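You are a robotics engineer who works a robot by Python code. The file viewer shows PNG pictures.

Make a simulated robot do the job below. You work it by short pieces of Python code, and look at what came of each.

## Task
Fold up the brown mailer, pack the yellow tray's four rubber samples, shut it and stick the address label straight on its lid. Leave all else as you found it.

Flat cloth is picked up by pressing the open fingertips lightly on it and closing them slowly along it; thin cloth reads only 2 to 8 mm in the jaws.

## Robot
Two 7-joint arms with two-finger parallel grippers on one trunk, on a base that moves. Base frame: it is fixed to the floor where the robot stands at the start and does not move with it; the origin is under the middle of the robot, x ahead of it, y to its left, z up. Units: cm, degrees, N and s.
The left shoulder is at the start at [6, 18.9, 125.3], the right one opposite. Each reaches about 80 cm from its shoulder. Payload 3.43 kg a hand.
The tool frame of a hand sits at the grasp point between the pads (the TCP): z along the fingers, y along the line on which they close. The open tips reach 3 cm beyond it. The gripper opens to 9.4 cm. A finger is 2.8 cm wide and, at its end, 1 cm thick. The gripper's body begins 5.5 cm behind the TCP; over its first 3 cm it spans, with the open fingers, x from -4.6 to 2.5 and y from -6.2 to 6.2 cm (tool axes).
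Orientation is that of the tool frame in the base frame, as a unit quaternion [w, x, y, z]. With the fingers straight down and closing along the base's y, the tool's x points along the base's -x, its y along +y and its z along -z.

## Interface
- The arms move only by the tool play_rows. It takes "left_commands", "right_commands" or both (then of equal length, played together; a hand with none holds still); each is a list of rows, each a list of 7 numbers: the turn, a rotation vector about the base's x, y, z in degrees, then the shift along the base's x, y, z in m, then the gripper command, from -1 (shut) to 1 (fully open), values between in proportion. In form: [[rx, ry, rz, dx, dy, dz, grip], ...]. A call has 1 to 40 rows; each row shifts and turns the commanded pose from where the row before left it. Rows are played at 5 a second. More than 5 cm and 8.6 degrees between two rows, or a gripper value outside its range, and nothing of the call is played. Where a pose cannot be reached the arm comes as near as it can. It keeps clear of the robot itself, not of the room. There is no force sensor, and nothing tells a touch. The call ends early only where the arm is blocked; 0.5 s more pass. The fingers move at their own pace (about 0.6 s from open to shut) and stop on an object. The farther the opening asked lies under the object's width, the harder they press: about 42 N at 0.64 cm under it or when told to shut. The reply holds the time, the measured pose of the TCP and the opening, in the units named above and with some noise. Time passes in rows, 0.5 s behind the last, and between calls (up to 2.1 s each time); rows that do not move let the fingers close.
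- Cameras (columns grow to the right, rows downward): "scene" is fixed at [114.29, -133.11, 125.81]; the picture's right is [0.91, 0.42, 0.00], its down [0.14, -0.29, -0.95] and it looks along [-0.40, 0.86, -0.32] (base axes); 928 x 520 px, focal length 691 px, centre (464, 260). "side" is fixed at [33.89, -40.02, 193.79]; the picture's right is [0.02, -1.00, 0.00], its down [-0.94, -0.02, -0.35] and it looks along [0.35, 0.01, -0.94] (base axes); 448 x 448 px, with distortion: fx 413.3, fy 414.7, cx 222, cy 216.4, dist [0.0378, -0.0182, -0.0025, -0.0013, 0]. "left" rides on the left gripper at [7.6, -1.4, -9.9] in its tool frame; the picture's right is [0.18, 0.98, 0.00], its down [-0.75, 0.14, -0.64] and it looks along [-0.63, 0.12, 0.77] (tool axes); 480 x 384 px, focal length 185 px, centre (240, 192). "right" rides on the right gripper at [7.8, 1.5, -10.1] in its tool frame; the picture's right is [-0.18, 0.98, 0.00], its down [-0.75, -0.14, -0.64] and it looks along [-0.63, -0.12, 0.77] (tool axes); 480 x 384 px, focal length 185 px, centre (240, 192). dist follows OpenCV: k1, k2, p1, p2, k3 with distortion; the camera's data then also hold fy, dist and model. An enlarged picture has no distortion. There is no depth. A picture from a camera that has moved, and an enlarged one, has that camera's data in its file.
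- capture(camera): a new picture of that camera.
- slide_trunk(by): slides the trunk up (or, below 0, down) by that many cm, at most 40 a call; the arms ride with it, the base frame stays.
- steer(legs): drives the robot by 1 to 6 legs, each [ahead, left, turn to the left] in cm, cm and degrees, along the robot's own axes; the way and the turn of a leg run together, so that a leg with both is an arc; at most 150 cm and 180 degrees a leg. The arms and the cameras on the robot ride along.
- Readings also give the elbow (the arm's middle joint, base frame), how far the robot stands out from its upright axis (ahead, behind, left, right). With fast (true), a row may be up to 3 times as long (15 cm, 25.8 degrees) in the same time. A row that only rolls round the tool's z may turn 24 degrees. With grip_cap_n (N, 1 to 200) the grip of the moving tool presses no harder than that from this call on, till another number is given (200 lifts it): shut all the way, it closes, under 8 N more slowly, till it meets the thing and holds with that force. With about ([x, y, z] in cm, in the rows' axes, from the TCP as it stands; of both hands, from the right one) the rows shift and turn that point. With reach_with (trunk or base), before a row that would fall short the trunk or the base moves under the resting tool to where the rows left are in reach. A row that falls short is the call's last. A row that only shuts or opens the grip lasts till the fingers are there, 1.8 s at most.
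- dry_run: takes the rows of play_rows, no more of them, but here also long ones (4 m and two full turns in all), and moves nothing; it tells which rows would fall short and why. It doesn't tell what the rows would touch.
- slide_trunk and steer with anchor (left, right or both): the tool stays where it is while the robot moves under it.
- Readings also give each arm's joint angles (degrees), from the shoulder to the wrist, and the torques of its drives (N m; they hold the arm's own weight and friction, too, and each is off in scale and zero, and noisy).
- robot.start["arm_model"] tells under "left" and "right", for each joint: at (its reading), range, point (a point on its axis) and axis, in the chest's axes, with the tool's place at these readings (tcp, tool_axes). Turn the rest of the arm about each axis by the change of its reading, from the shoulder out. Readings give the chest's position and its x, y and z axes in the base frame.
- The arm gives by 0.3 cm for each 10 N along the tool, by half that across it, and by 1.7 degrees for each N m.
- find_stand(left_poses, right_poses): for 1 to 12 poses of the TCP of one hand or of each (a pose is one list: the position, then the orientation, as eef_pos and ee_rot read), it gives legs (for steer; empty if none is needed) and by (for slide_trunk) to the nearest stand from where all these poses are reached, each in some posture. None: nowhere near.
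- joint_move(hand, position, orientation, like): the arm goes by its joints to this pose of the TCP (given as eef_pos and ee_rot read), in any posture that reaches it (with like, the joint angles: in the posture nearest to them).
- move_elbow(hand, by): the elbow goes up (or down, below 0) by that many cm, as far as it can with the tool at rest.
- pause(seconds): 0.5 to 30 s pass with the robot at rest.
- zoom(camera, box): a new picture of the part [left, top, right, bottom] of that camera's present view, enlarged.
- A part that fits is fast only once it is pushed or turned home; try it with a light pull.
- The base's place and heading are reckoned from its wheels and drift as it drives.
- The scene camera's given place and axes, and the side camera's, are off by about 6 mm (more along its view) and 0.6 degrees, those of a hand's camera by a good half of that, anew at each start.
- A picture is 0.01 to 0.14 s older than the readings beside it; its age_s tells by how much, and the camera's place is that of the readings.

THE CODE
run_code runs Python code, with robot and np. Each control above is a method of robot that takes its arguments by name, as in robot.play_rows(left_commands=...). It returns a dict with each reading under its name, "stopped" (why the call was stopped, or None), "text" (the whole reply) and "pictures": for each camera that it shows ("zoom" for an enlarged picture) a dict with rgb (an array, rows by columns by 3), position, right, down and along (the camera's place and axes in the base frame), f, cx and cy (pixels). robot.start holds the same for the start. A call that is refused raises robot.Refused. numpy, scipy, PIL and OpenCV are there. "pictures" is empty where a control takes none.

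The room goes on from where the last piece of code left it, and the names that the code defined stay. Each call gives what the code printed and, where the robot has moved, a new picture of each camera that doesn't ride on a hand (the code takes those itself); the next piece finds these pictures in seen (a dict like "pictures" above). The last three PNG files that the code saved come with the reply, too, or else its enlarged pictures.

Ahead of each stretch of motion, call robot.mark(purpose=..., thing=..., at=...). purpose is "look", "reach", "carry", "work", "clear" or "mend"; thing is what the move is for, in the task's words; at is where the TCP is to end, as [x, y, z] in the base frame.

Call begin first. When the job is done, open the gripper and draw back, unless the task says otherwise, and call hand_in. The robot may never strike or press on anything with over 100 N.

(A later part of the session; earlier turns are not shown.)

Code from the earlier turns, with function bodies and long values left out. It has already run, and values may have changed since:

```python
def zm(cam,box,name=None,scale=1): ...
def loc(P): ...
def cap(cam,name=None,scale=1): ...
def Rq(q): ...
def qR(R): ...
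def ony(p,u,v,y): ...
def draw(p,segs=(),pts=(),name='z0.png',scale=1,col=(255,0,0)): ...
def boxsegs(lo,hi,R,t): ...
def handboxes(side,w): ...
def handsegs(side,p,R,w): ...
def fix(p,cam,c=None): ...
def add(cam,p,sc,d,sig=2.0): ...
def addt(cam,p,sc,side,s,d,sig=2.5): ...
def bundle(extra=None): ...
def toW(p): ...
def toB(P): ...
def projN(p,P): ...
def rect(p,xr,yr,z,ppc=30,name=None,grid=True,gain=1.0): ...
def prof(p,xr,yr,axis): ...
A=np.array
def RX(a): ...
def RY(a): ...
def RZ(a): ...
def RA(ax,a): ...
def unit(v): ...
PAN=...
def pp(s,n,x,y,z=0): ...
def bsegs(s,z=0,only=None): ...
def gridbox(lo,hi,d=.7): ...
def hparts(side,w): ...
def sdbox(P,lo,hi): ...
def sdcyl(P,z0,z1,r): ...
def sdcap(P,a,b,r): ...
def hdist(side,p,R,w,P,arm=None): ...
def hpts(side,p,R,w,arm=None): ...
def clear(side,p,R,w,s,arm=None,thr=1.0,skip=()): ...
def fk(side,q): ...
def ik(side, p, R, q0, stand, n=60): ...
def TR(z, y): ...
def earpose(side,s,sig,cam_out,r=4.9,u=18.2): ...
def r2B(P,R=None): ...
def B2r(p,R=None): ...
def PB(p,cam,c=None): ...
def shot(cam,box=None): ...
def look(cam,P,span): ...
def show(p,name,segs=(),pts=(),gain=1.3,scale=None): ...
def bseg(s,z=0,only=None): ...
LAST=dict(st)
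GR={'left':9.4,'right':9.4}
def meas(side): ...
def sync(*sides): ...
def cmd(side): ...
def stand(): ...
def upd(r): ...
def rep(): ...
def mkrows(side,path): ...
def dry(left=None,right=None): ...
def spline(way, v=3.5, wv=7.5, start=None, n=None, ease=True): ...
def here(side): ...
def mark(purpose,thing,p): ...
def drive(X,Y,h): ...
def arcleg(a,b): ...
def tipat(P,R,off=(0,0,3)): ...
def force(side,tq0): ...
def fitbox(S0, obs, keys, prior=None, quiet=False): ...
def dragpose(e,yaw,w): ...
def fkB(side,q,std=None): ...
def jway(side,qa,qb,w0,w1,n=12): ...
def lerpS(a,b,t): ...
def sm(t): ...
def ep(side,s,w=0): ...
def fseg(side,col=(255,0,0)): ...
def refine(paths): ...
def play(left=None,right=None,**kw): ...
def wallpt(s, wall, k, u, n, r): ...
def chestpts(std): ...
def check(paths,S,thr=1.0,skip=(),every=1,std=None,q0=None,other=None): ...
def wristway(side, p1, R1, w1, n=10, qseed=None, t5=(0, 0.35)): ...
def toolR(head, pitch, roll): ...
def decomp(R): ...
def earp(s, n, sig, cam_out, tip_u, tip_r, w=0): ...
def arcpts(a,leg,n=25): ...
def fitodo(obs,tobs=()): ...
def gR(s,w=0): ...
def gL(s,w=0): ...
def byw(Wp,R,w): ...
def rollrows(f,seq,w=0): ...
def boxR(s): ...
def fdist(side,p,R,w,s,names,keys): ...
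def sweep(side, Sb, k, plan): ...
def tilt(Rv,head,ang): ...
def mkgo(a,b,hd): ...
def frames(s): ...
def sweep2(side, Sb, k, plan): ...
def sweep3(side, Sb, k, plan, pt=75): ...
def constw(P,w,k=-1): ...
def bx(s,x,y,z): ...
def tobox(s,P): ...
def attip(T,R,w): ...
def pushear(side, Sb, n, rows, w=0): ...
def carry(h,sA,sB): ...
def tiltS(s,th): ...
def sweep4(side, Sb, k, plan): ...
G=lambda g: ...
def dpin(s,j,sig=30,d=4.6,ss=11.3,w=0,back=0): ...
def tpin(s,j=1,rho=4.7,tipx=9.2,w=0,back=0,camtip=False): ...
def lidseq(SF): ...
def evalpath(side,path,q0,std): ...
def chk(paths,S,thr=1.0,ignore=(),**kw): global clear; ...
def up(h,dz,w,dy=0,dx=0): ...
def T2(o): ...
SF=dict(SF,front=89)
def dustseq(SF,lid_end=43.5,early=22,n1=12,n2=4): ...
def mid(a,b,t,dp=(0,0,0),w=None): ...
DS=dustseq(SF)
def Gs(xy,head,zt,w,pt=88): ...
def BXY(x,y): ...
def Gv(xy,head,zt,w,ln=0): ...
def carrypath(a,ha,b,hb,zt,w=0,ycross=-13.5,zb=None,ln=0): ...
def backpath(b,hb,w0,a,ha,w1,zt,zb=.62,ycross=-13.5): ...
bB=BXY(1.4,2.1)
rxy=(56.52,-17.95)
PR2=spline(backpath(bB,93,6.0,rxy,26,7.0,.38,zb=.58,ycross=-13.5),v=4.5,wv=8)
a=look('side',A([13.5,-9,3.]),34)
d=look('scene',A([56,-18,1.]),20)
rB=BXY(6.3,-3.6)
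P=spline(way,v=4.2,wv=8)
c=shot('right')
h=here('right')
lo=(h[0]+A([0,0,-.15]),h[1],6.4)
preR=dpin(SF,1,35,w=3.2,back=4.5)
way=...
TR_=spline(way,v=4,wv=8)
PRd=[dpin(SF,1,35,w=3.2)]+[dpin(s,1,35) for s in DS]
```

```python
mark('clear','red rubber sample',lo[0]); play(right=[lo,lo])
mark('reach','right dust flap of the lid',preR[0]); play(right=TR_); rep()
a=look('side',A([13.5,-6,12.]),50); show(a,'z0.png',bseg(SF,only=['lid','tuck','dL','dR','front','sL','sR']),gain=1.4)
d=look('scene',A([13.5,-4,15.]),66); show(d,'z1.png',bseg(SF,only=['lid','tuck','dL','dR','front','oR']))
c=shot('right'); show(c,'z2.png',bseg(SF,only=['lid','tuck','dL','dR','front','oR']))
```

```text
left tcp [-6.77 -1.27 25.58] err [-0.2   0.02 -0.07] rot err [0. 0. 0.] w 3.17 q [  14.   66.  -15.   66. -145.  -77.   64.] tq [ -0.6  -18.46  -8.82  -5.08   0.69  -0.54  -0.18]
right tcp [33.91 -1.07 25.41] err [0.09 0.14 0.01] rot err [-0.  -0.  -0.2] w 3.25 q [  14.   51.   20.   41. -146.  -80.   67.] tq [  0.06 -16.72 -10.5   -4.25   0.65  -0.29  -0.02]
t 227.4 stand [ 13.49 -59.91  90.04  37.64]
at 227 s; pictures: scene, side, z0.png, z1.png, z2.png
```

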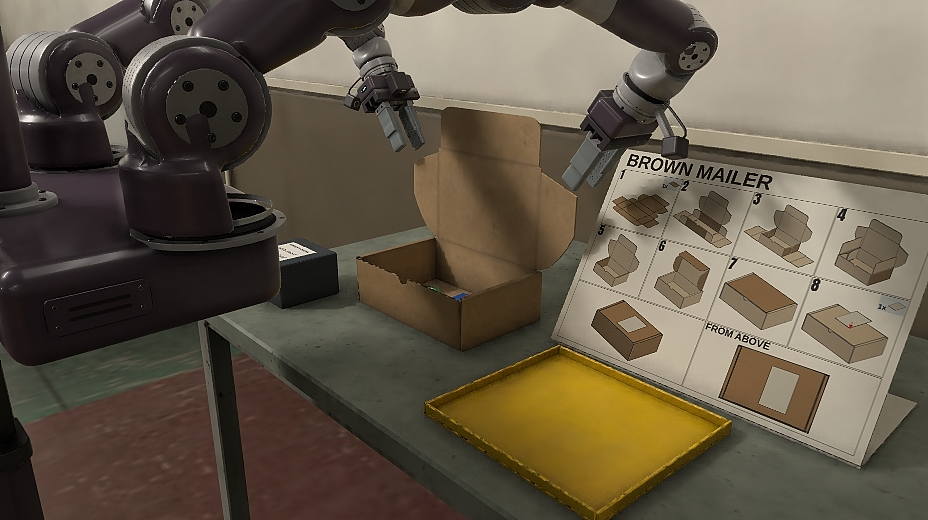

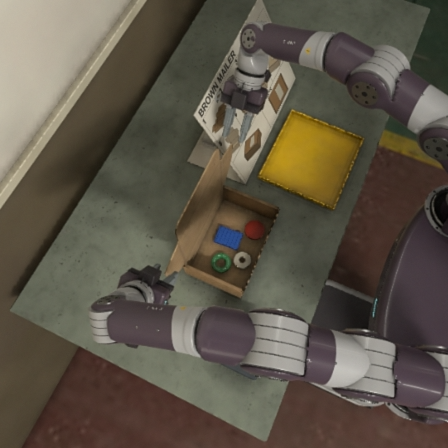

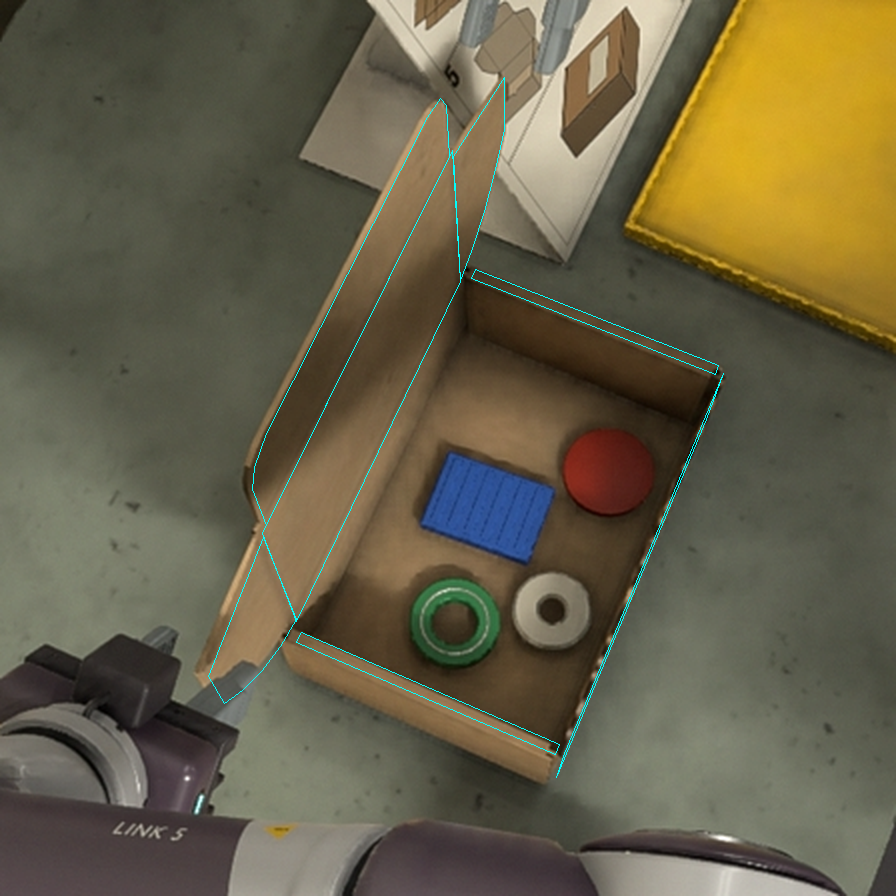

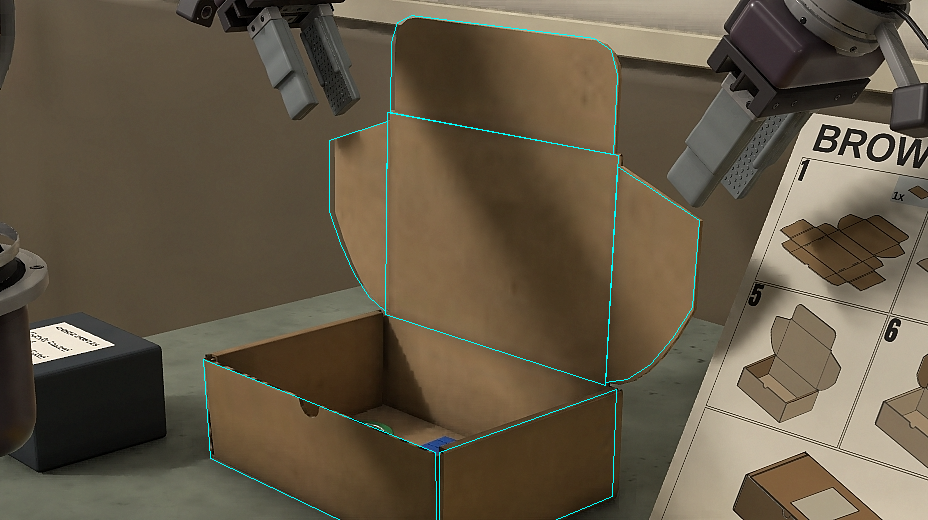

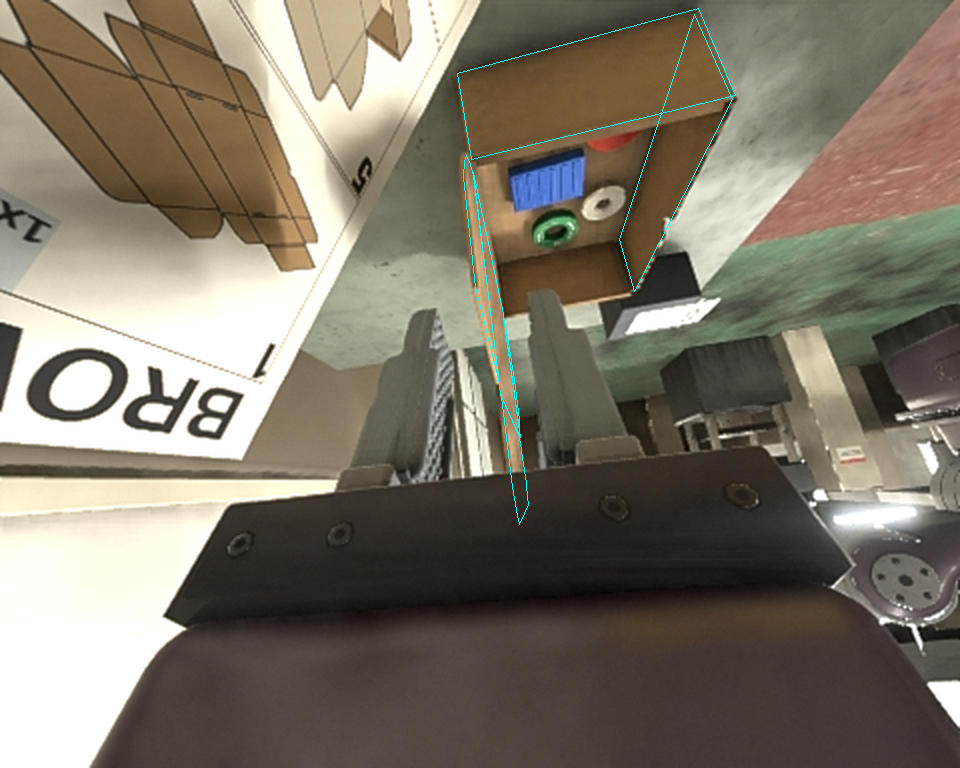

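```python
def tipsegs(side,w):
    p,R=meas(side); out=[]
    for sg in(1,-1):
        V=[p+R@A([x,sg*y,z]) for x,y,z in((-1.4,w/2,0),(-1.4,w/2,3),(1.4,w/2,3),(1.4,w/2,0))]; out+=[(V[i],V[i+1],(255,0,0)) for i in range(3)]
    return out
d1=look('scene',A([29,-1.5,21.]),22); show(d1,'z0.png',bseg(SF,only=['lid','tuck','dL','dR'])+tipsegs('right',3.25))
d2=look('scene',A([-2,-1.5,22.]),24); show(d2,'z1.png',bseg(SF,only=['lid','tuck','dL','dR'])+tipsegs('left',3.17))
a1=look('side',A([26,-9,8.]),22); show(a1,'z2.png',gain=1.5)
```

```text
at 227 s; pictures: z0.png, z1.png, z2.png
```

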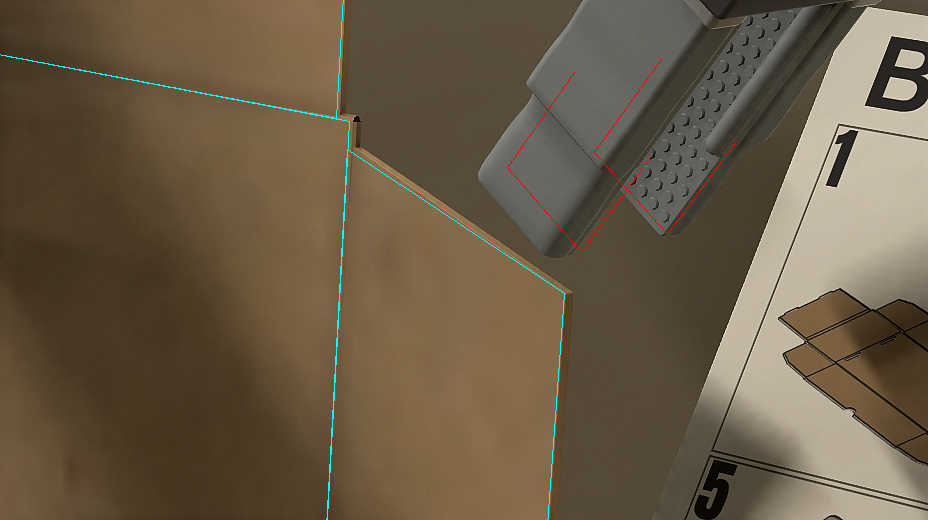

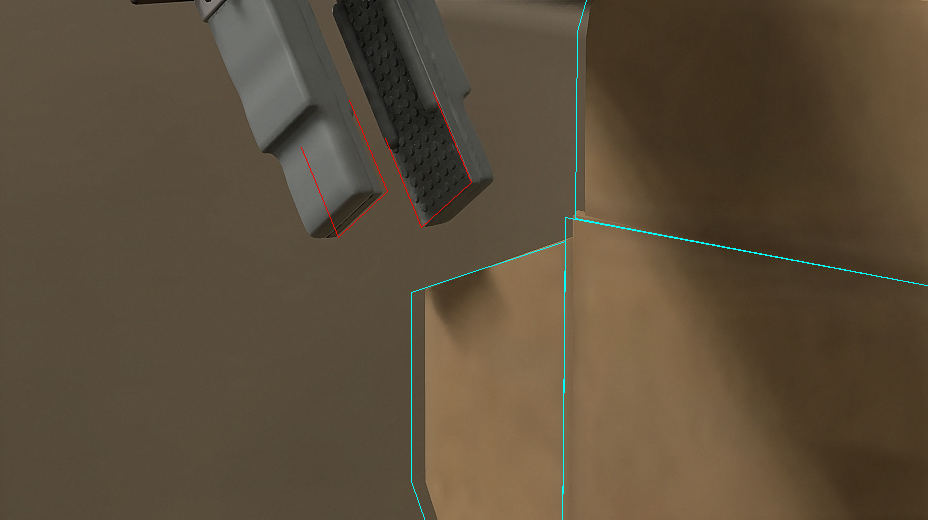

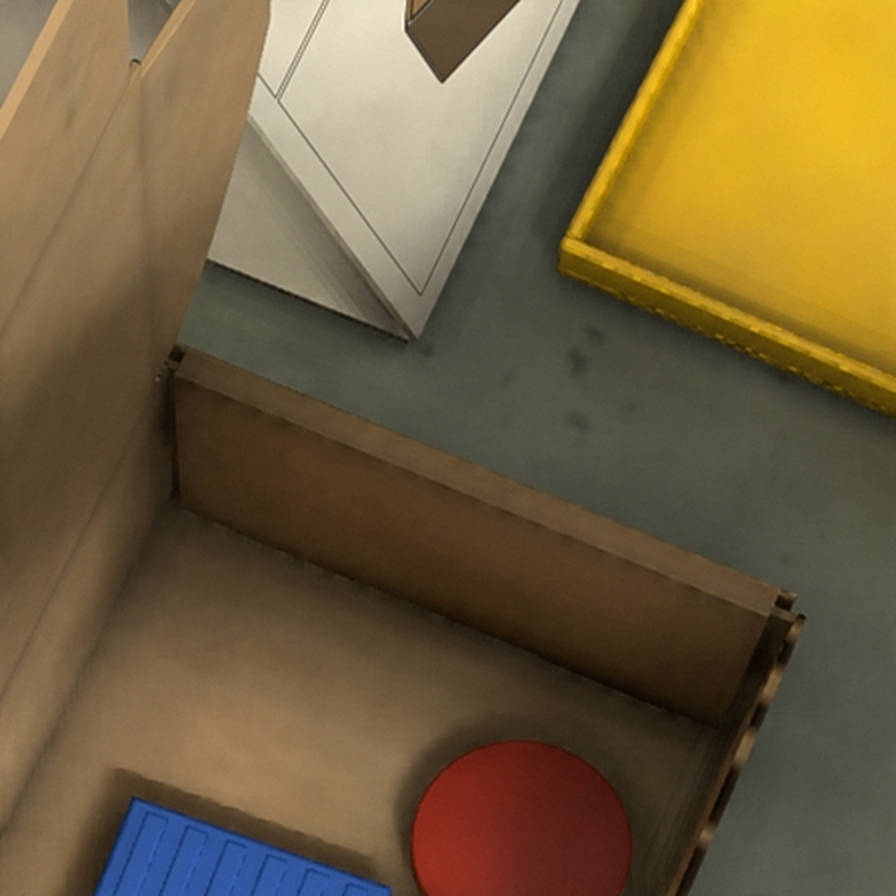

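```python
obs=[(d1,1,{('dR',18.3,28.7,.15):(565,294),('lid',11.42,31.79,0):(356,119),('dR',11.42,31.1,.15):(352,150)}),
     (d2,1,{('dL',-18.3,28.7,.15):(425,289),('dL',-18.3,23,.15):(425,481),('tuck',-11,31.79,.15):(585,214)}),
     (a1,2,{('oR',20.37,-8.25,-.15):(797,594),('oR',20.37,8.25,-.15):(180,346),('front',12.22,-15.85,0):(800,617),('lid',11.42,31.79,0):(134,63)}),
     (a,2,{('dL',-18.3,28.7,0):(200,680),('lid',-11.42,31.79,0):(256,527),('oL',-20.37,8.25,-.15):(284,636)})]
SG=fitbox(SF,obs,['x','y','yaw','back','lid','front'],{'lid':(0,1.5)})
def dustseq(SF,al_end=44,early=22,n1=12,n2=4,phi=97):
    out=[]; l0=SF.get('lid',0); le=180-SF['back']-al_end
    for f in np.linspace(0,phi,n1+1)[1:]: out.append(dict(SF,dL=f,dR=f,lid=l0+early*np.clip((f-45)/(phi-45),0,1)**1.5))
    for l in np.linspace(l0+early,le,n2+1)[1:]: out.append(dict(SF,dL=phi,dR=phi,lid=l))
    return out
DS=dustseq(SG,45,n1=14,n2=5); print(DS[-1])
gl=[dpin(SG,-1,35,w=3.2,back=2.2),dpin(SG,-1,35,w=2.6)]; gr=[dpin(SG,1,35,w=3.2,back=2.2),dpin(SG,1,35,w=2.6)]
PLd=[dpin(s,-1,35) for s in DS]; PRd=[dpin(s,1,35) for s in DS]
q=chk({'left':gl+PLd,'right':gr+PRd},[SG,SG]+DS,1.5,('dL','dR'))
r=dry(left=gl+PLd,right=gr+PRd)
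for s in DS[9:]:
    F=frames(s)['dR']; V=A([tobox(SG,F[0]@A([x,y,-.15])+F[1]) for x,y in PAN['dR'][0]]); print(round(s['dR']),round(s['lid']),[(round(v[0],2),round(v[2],1)) for v in V[1:5]])
```

```text
{'x': 13.44, 'y': -9.69, 'yaw': -0.62, 'back': 88.26, 'lid': 0.26, 'front': 87.73} res [ 0.01  0.    0.01  0.05 -0.03 -0.01 -0.06  0.07 -0.06 -0.04  0.    0.12  0.1   0.01 -0.02 -0.13  0.02 -0.04  0.03 -0.04 -0.03 -0.38 -0.07  0.11 -0.13  0.15
  0.02]
{'front': 87.73164952769672, 'back': 88.2648473554925, 'eFL': 90, 'eBL': 90, 'eFR': 90, 'eBR': 90, 'oL': 90, 'sL': 90, 'iL': 90, 'oR': 90, 'sR': 90, 'iR': 90, 'z': 0, 'x': 13.443806314188796, 'y': -9.692815537499381, 'yaw': -0.6239015770550013, 'lid': np.float64(46.735152644507494), 'dL': 97, 'dR': 97}
n 21 end q {'left': [-27.0, 32.0, 72.0, 88.0, 30.0, -90.0, 11.0], 'right': [-28.0, 32.0, 72.0, 88.0, 32.0, -90.0, 12.0]}
dry: every row is in reach
69 7 [(np.float64(12.23), np.float64(8.7)), (np.float64(12.9), np.float64(10.1)), (np.float64(13.5), np.float64(12.1)), (np.float64(13.99), np.float64(14.4))]
76 10 [(np.float64(12.01), np.float64(8.6)), (np.float64(12.47), np.float64(9.8)), (np.float64(12.87), np.float64(11.8)), (np.float64(13.21), np.float64(13.9))]
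83 14 [(np.float64(11.79), np.float64(8.5)), (np.float64(12.02), np.float64(9.6)), (np.float64(12.22), np.float64(11.3)), (np.float64(12.39), np.float64(13.4))]
90 18 [(np.float64(11.57), np.float64(8.4)), (np.float64(11.57), np.float64(9.3)), (np.float64(11.56), np.float64(10.9)), (np.float64(11.56), np.float64(12.8))]
97 22 [(np.float64(11.34), np.float64(8.2)), (np.float64(11.11), np.float64(8.9)), (np.float64(10.9), np.float64(10.4)), (np.float64(10.73), np.float64(12.2))]
97 27 [(np.float64(11.34), np.float64(8.0)), (np.float64(11.11), np.float64(8.6)), (np.float64(10.9), np.float64(9.8)), (np.float64(10.73), np.float64(11.4))]
97 32 [(np.float64(11.34), np.float64(7.8)), (np.float64(11.11), np.float64(8.2)), (np.float64(10.9), np.float64(9.2)), (np.float64(10.73), np.float64(10.6))]
97 37 [(np.float64(11.34), np.float64(7.7)), (np.float64(11.11), np.float64(7.8)), (np.float64(10.9), np.float64(8.6)), (np.float64(10.73), np.float64(9.8))]
97 42 [(np.float64(11.34), np.float64(7.5)), (np.float64(11.11), np.float64(7.4)), (np.float64(10.9), np.float64(8.0)), (np.float64(10.73), np.float64(8.9))]
97 47 [(np.float64(11.34), np.float64(7.3)), (np.float64(11.11), np.float64(7.0)), (np.float64(10.9), np.float64(7.4)), (np.float64(10.73), np.float64(8.1))]
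at 227 s; pictures: scene, side
```

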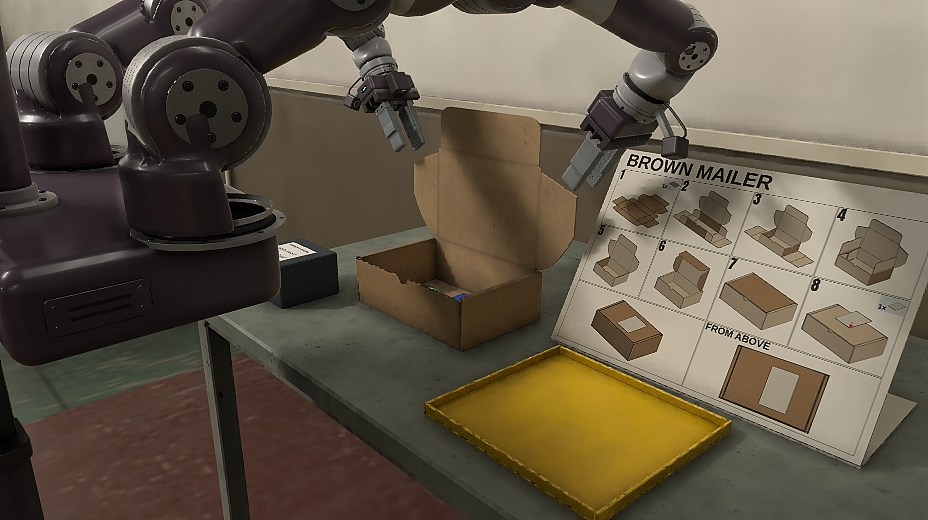

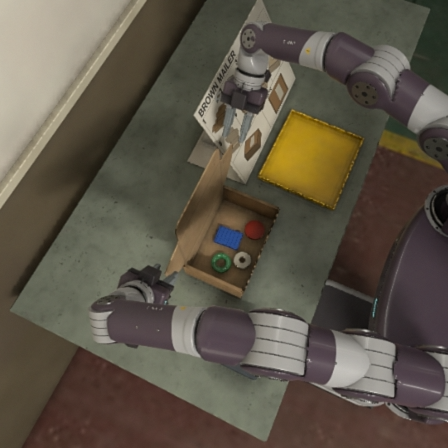

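```python
mark('reach','dust flaps of the lid',gr[-1][0])
play(left=gl+[dpin(SG,-1,35)],right=gr+[dpin(SG,1,35)],grip_cap_n=30); play(left=[dpin(SG,-1,35)],right=[dpin(SG,1,35)]); rep()
d=look('scene',A([13.5,-4,15.]),66); show(d,'z0.png',bseg(SG,only=['lid','tuck','dL','dR','front','oR']))
a=look('side',A([13.5,-6,12.]),50); show(a,'z1.png',bseg(SG,only=['lid','tuck','dL','dR','front','sL','sR']),gain=1.4)
```

```text
left tcp [-4.49 -0.84 21.79] err [-0.29 -0.06  0.07] rot err [0.1 0.1 0.3] w 0.19 q [  11.   69.  -14.   66. -144.  -72.   63.] tq [ -0.84 -18.5   -8.75  -5.49   0.49  -0.63  -0.05]
right tcp [31.22 -1.01 21.67] err [-0.06  0.16 -0.05] rot err [ 0.  -0.2 -0.2] w 0.19 q [  11.   52.   23.   43. -145.  -74.   66.] tq [  0.59 -15.79 -10.12  -4.21   0.45  -0.48   0.07]
t 230.3 stand [ 13.47 -59.92  90.04  37.64]
at 230 s; pictures: scene, side, z0.png, z1.png
```

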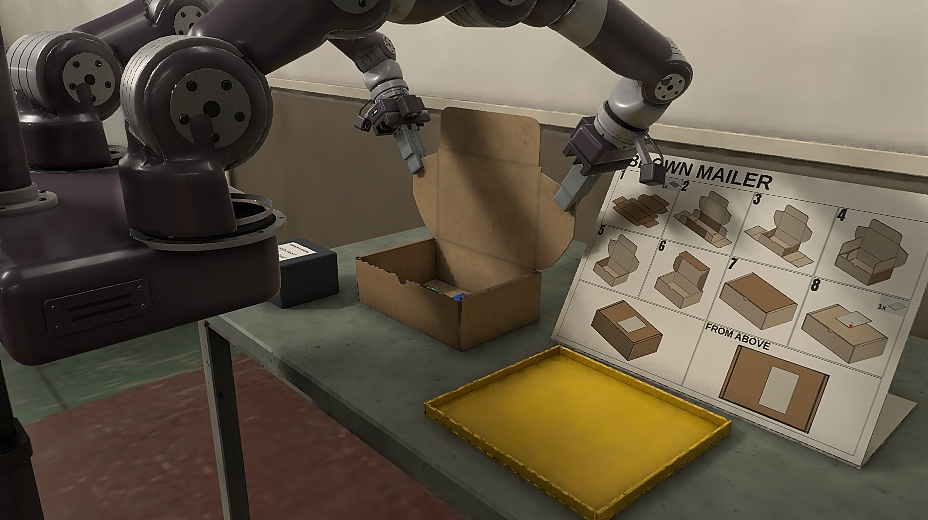

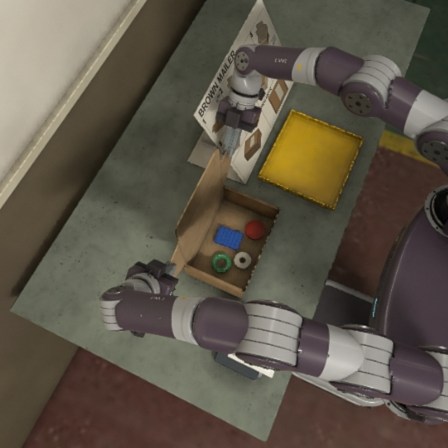

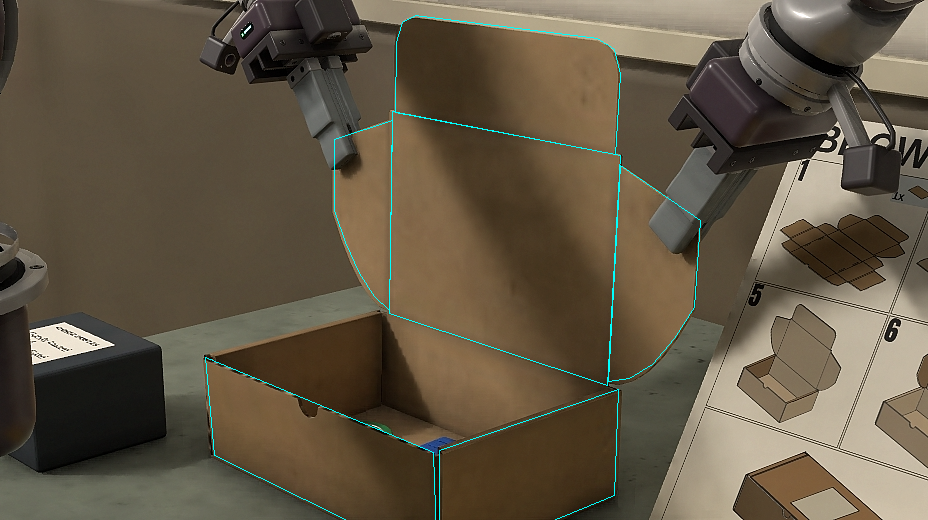

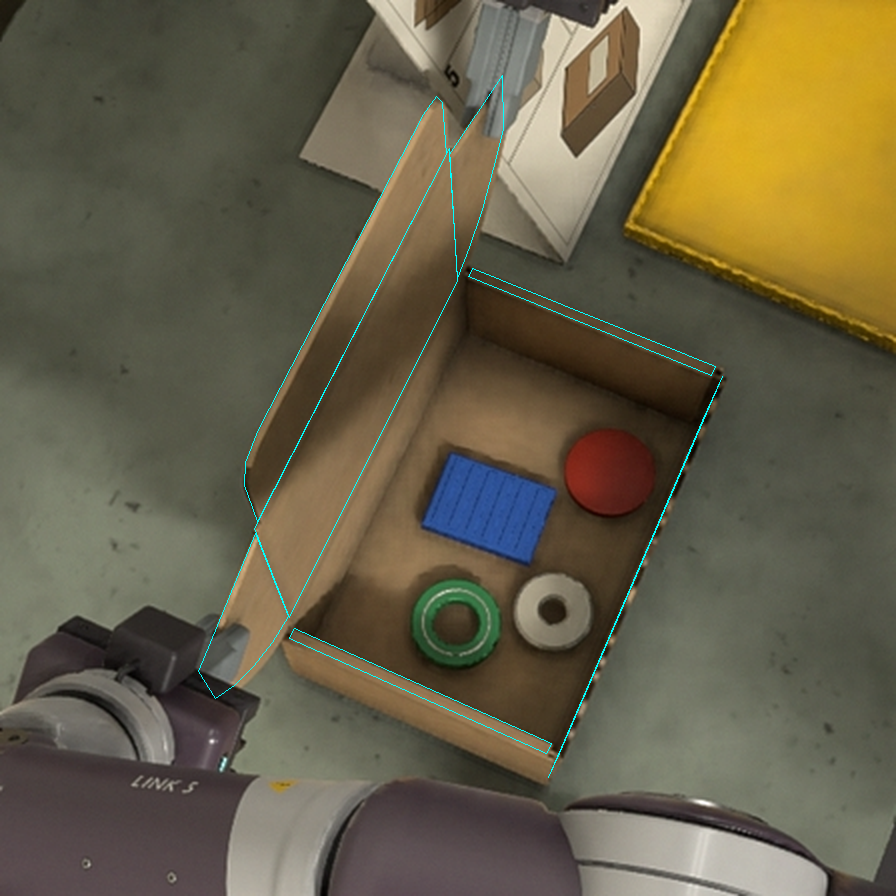

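```python
sync('left','right'); GR['left']=GR['right']=0
def ride(h,n,sA,sB,w=None):
    Ra,ta=frames(sA)[n]; Rb,tb=frames(sB)[n]; Q=Rb@Ra.T
    return (Q@(h[0]-ta)+tb,Q@h[1],h[2] if w is None else w)
SG2=dict(SG,y=SG['y']-.05); hL0=here('left'); hR0=here('right')
DS=dustseq(SG2,45,n1=14,n2=5)
PLd=[ride(hL0,'dL',SG2,s) for s in DS]; PRd=[ride(hR0,'dR',SG2,s) for s in DS]
mark('work','dust flaps of the lid',PRd[6][0])
play(left=PLd[:7],right=PRd[:7]); rep()
s=DS[6]
d=look('scene',A([13.5,-4,15.]),66); show(d,'z0.png',bseg(s,only=['lid','tuck','dL','dR','front','oR']))
a=look('side',A([13.5,-6,12.]),50); show(a,'z1.png',bseg(s,only=['lid','tuck','dL','dR','front','sL','sR']),gain=1.4)
```

```text
left tcp [-2.29 -5.92 21.78] err [ 0.02 -0.02 -0.11] rot err [-0.1 -0.2 -0.3] w 0.19 q [   7.   40.   -2.  110. -108.  -27.   66.] tq [ -0.8  -12.96  -6.76  -3.37   0.48  -0.66  -0.03]
right tcp [29.21 -6.07 21.89] err [ 0.   -0.23  0.13] rot err [-0.   0.1  0.3] w 0.19 q [   7.   14.   48.   77. -122.  -30.   84.] tq [ -0.66 -11.74 -10.55  -4.69   0.43  -0.42   0.09]
t 232.2 stand [ 13.42 -60.18  90.04  37.44]
at 232 s; pictures: scene, side, z0.png, z1.png
```

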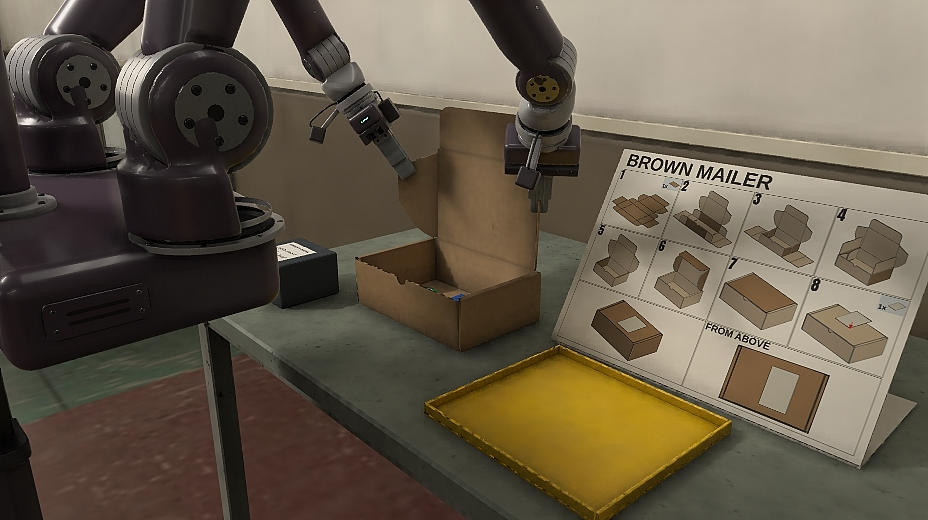

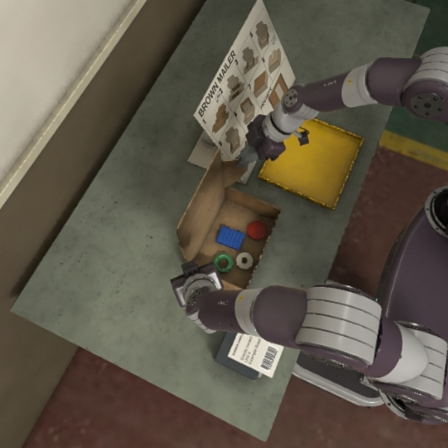

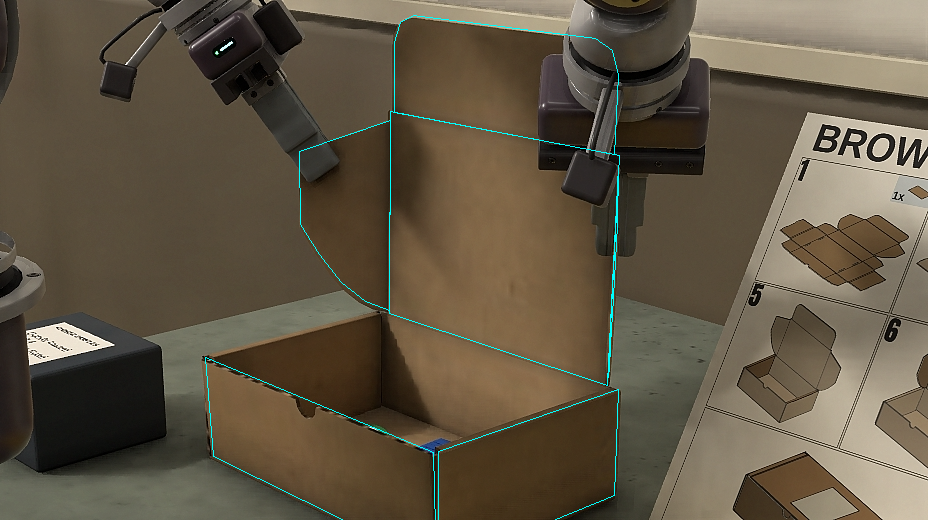

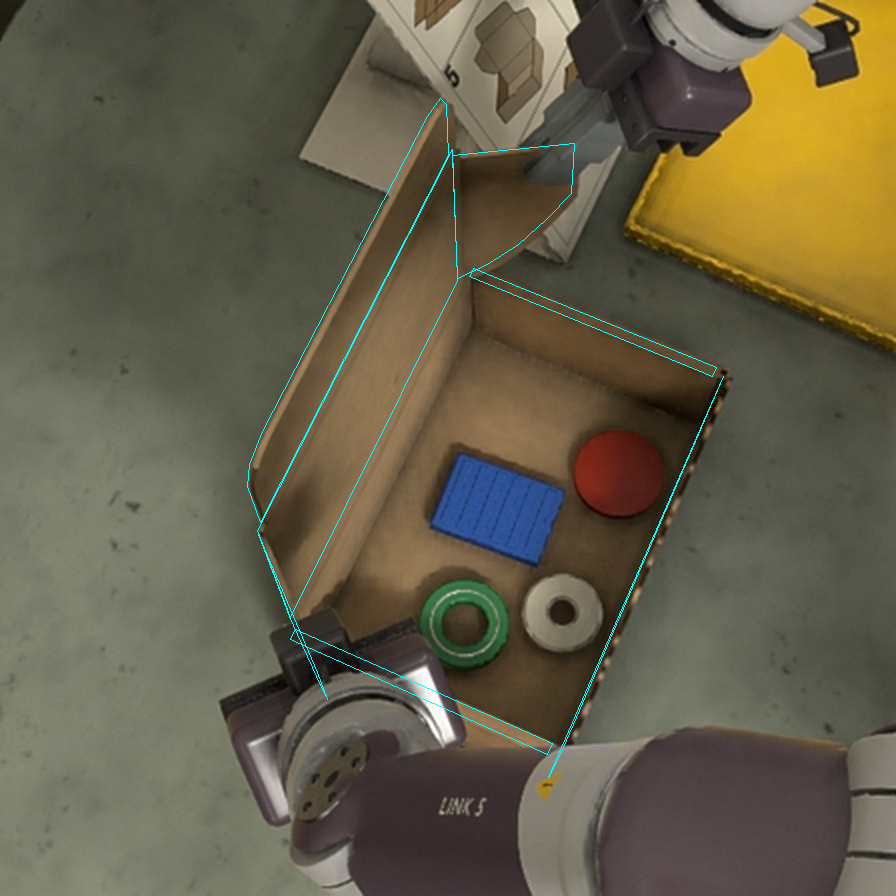

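```python
mark('work','lid of the mailer',PRd[-1][0])
play(left=PLd[7:],right=PRd[7:]); rep()
s=DS[-1]
d=look('scene',A([13.5,-8,10.]),56); show(d,'z0.png',bseg(s,only=['lid','tuck','dL','dR','front','oR']))
a=look('side',A([13.5,-9,10.]),42); show(a,'z1.png',bseg(s,only=['lid','tuck','front','sL','sR']),gain=1.4)
c=shot('right'); show(c,'z2.png')
```

```text
left tcp [  2.91 -15.91  13.12] err [ 0.14 -0.23  0.02] rot err [ 0.1  0.7 -0.6] w 0.19 q [-28.  45.  52. 102.  30. -97.  14.] tq [-0.25 -9.97 -3.31  0.47  0.73 -0.43  0.  ]
right tcp [ 24.4  -15.83  13.24] err [ 0.16 -0.23 -0.01] rot err [ 0.2 -0.4  0.3] w 0.21 q [-28.  15.  96.  70.  32. -81.   5.] tq [ 1.13 -8.45 -6.97 -1.98  0.41 -1.62  0.28]
t 236.3 stand [ 13.55 -60.13  90.04  37.64]
at 236 s; pictures: scene, side, z0.png, z1.png, z2.png
```

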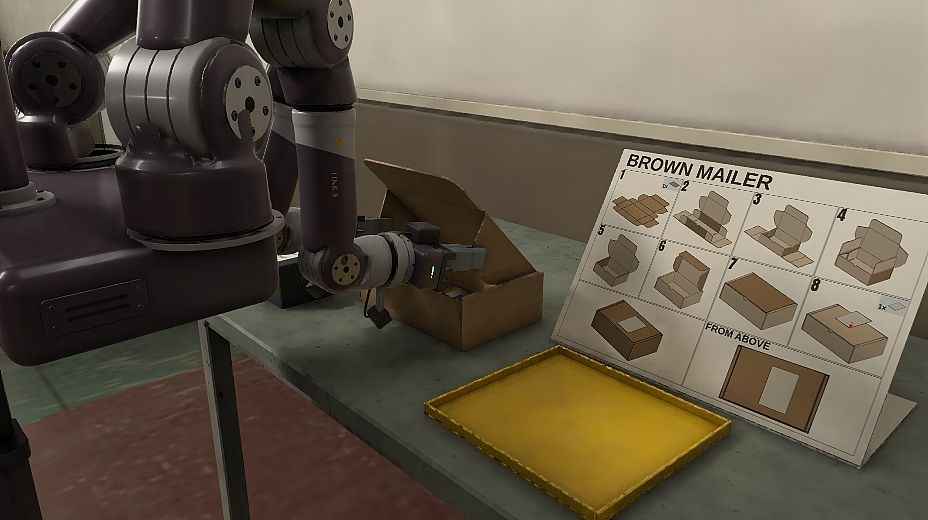

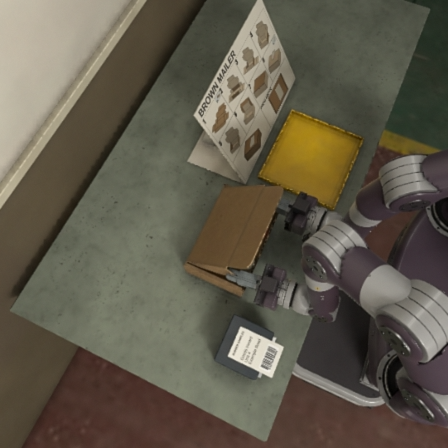

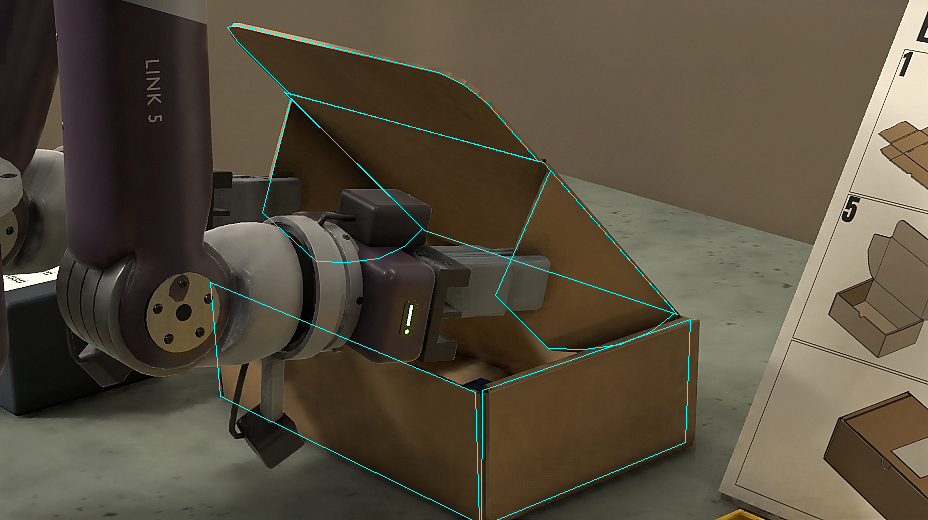

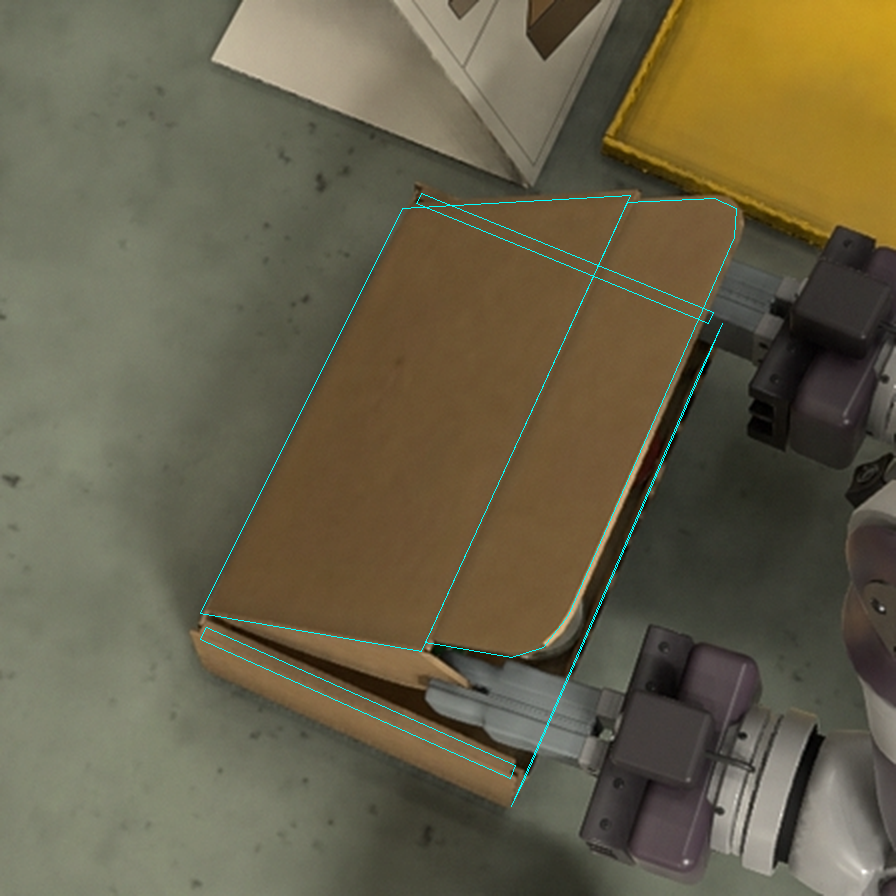

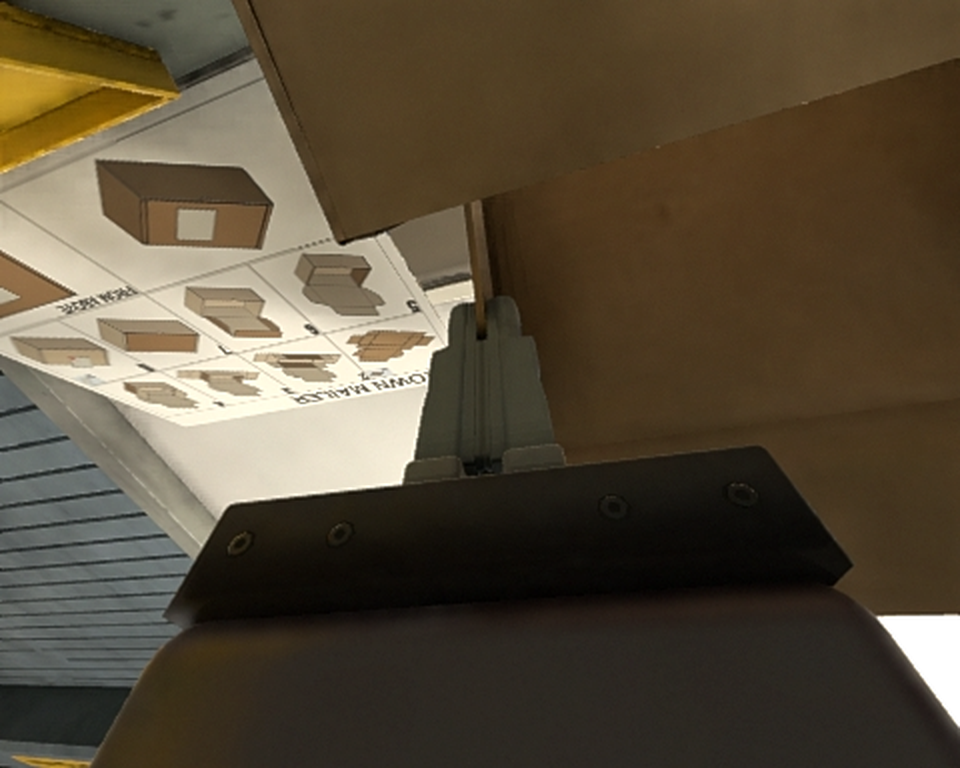

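```python
d1=look('scene',A([25,-8,12.]),36); show(d1,'z0.png')
a1=look('side',A([1,-10,9.]),22); show(a1,'z1.png',gain=1.5)
a2=look('side',A([24,-9,14.]),24); show(a2,'z2.png',gain=1.5)
```

```text
at 236 s; pictures: z0.png, z1.png, z2.png
```

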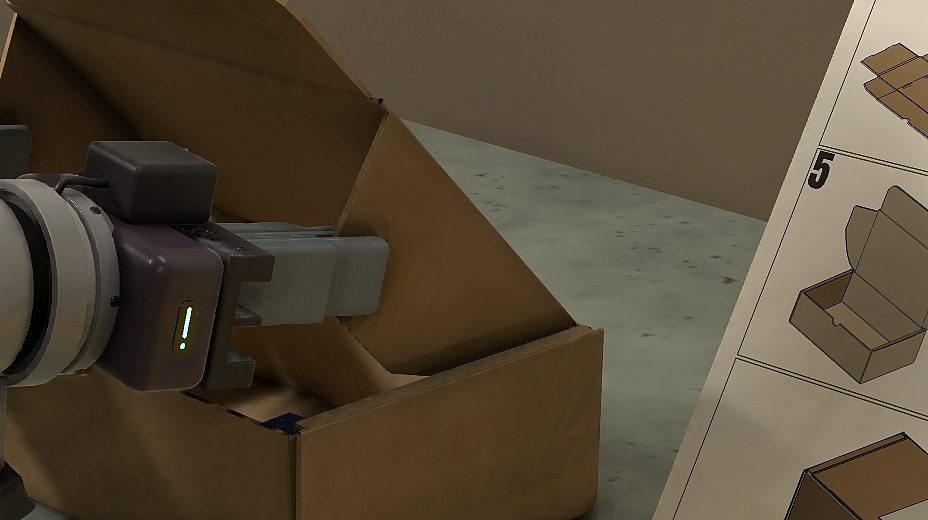

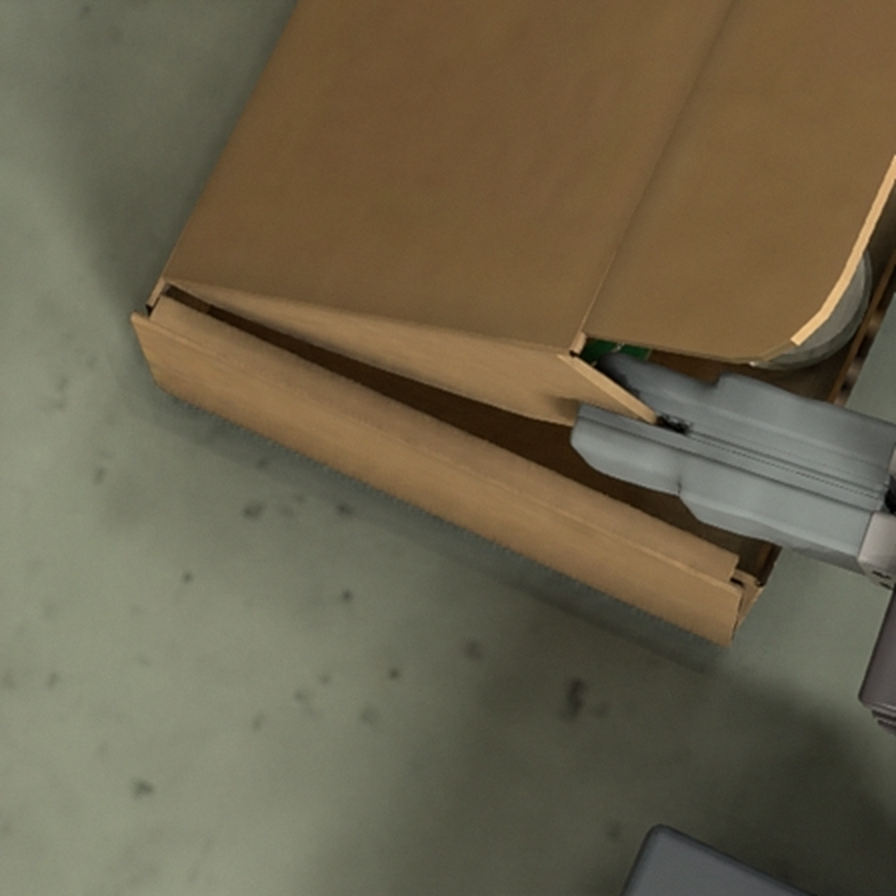

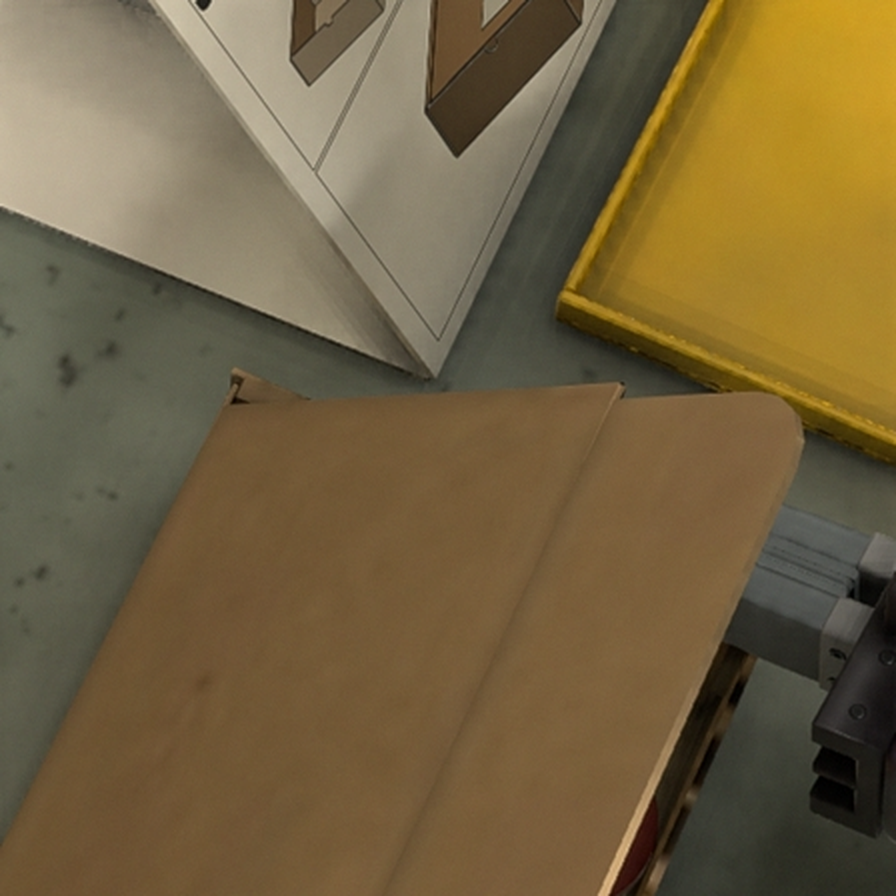

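```python
obs=[(d1,1,{('lid',11.42,31.79,0):(381,101),('oR',20.37,8.25,-.15):(603,330),('oR',20.37,-8.25,-.15):(302,434),('back',12.22,15.95,0):(585,327),('front',12.22,-15.85,-.15):(288,435)}),
     (a1,2,{('oL',-20.37,8.25,-.15):(133,316),('oL',-20.37,-8.25,-.15):(741,587),('lid',-11.42,31.79,-.15):(572,349),('lid',-11.42,15.95,-.15):(163,279),('front',-12.22,-15.85,0):(760,585),('oL',-12.53,-8.25,-.15):(731,643),('oL',-12.53,8.25,-.15):(157,385)}),
     (a2,2,{('lid',11.42,31.79,-.15):(619,383),('oR',20.37,8.25,0):(234,371),('lid',11.42,15.95,-.15):(228,403),('tuck',11,31.79,-.15):(612,399)})]
SH=fitbox(DS[-1],obs,['x','y','yaw','back','lid','front'])
SH['dR']=88.5
hr=here('right'); pre=tpin(SH,w=2.4,back=4.3); g1=tpin(SH,w=2.4)
print(pre[0].round(1),pre[1].round(2))
zr=hr[1][:,2]; ex=boxR(SH)[:,0]
r0=(hr[0]+ex*.6,hr[1],2.0); r1=(hr[0]+ex*1.0-zr*3.6,hr[1],2.2)
m1=mid(r1,pre,.5,(3.2,-2.2,-.3))
way=[r0,r1,m1,pre,g1]
PTk=[r0]+spline(way,v=3.3,wv=8); print(len(PTk))
q=chk({'right':PTk},SH,1.2,(),other=here('left'))
TS=[dict(SH,tuck=t) for t in np.linspace(0,100,14)[1:]]+[dict(SH,tuck=100,lid=l) for l in (50,55,60,66)]
r=dry(right=PTk+[tpin(s) for s in TS])
q2=chk({'right':[tpin(s) for s in TS]},TS,1.0,('tuck',),q0=dict(q,left=A(LAST['left_joint angles'])),other=here('left'))
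for t in(20,40,60,70,80,90): print(t,{k:v for k,v in clear('left',*here('left')[:2],.3,dict(SH,tuck=t),None,2.0).items() if 'tuck' in k})
```

```text
{'x': 13.76, 'y': -9.57, 'yaw': -0.84, 'back': 92.3, 'lid': 41.97, 'front': 87.13} res [-0.01  0.08  0.    0.06  0.01  0.02  0.09  0.19 -0.1   0.09 -0.03  0.   -0.01  0.09  0.04 -0.14  0.08 -0.08 -0.05 -0.15 -0.09  0.16  0.03  0.15  0.02 -0.04
 -0.09  0.06 -0.08  0.15  0.04 -0.11]
[ 30.2 -16.3  22.7] [[ 0.01 -0.01 -1.  ]
 [ 0.7  -0.72  0.01]
 [-0.72 -0.7   0.  ]]
18
0 [('right', {'dR:f-': 0.3})]
1 [('right', {'dR:f-': 0.6})]
2 [('right', {'dR:f+': 1.2, 'CHEST:wrist': 0.8})]
3 [('right', {'CHEST:wrist': 1.2})]
4 [('right', {'CHEST:wrist': 2.2})]
16 [('right', {'tuck:f+': 1.0})]
17 [('right', {'tuck:f-': 1.0})]
n 18 end q {'right': [21.0, 64.0, 1.0, 100.0, -109.0, -95.0, -31.0]}
dry: every row is in reach
9 [('right', {'dR:g+': 0.9})]
10 [('right', {'dR:g+': 0.5})]
11 [('right', {'dR:g+': 0.3})]
12 [('right', {'dR:f+': -0.1})]
15 [('right', {'dR:f+': -0.1, 'oR:g+': 0.7, 'sR:g+': 0.7, 'iR:g+': 0.7})]
16 [('right', {'front:g-': -0.3, 'eFR:g+': -0.4, 'dR:f+': -0.1, 'oR:g+': -0.7, 'sR:g+': -0.7, 'iR:f+': -0.2})]
n 17 end q {'right': [21.0, 63.0, 71.0, 19.0, -108.0, -99.0, -142.0]}
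20 {}
40 {'tuck:mot': 1.1}
60 {'tuck:mot': 0.4}
70 {'tuck:g-': 0.6}
80 {'tuck:g-': -0.2}
90 {'tuck:g-': -0.8}
at 236 s; pictures: scene, side
```

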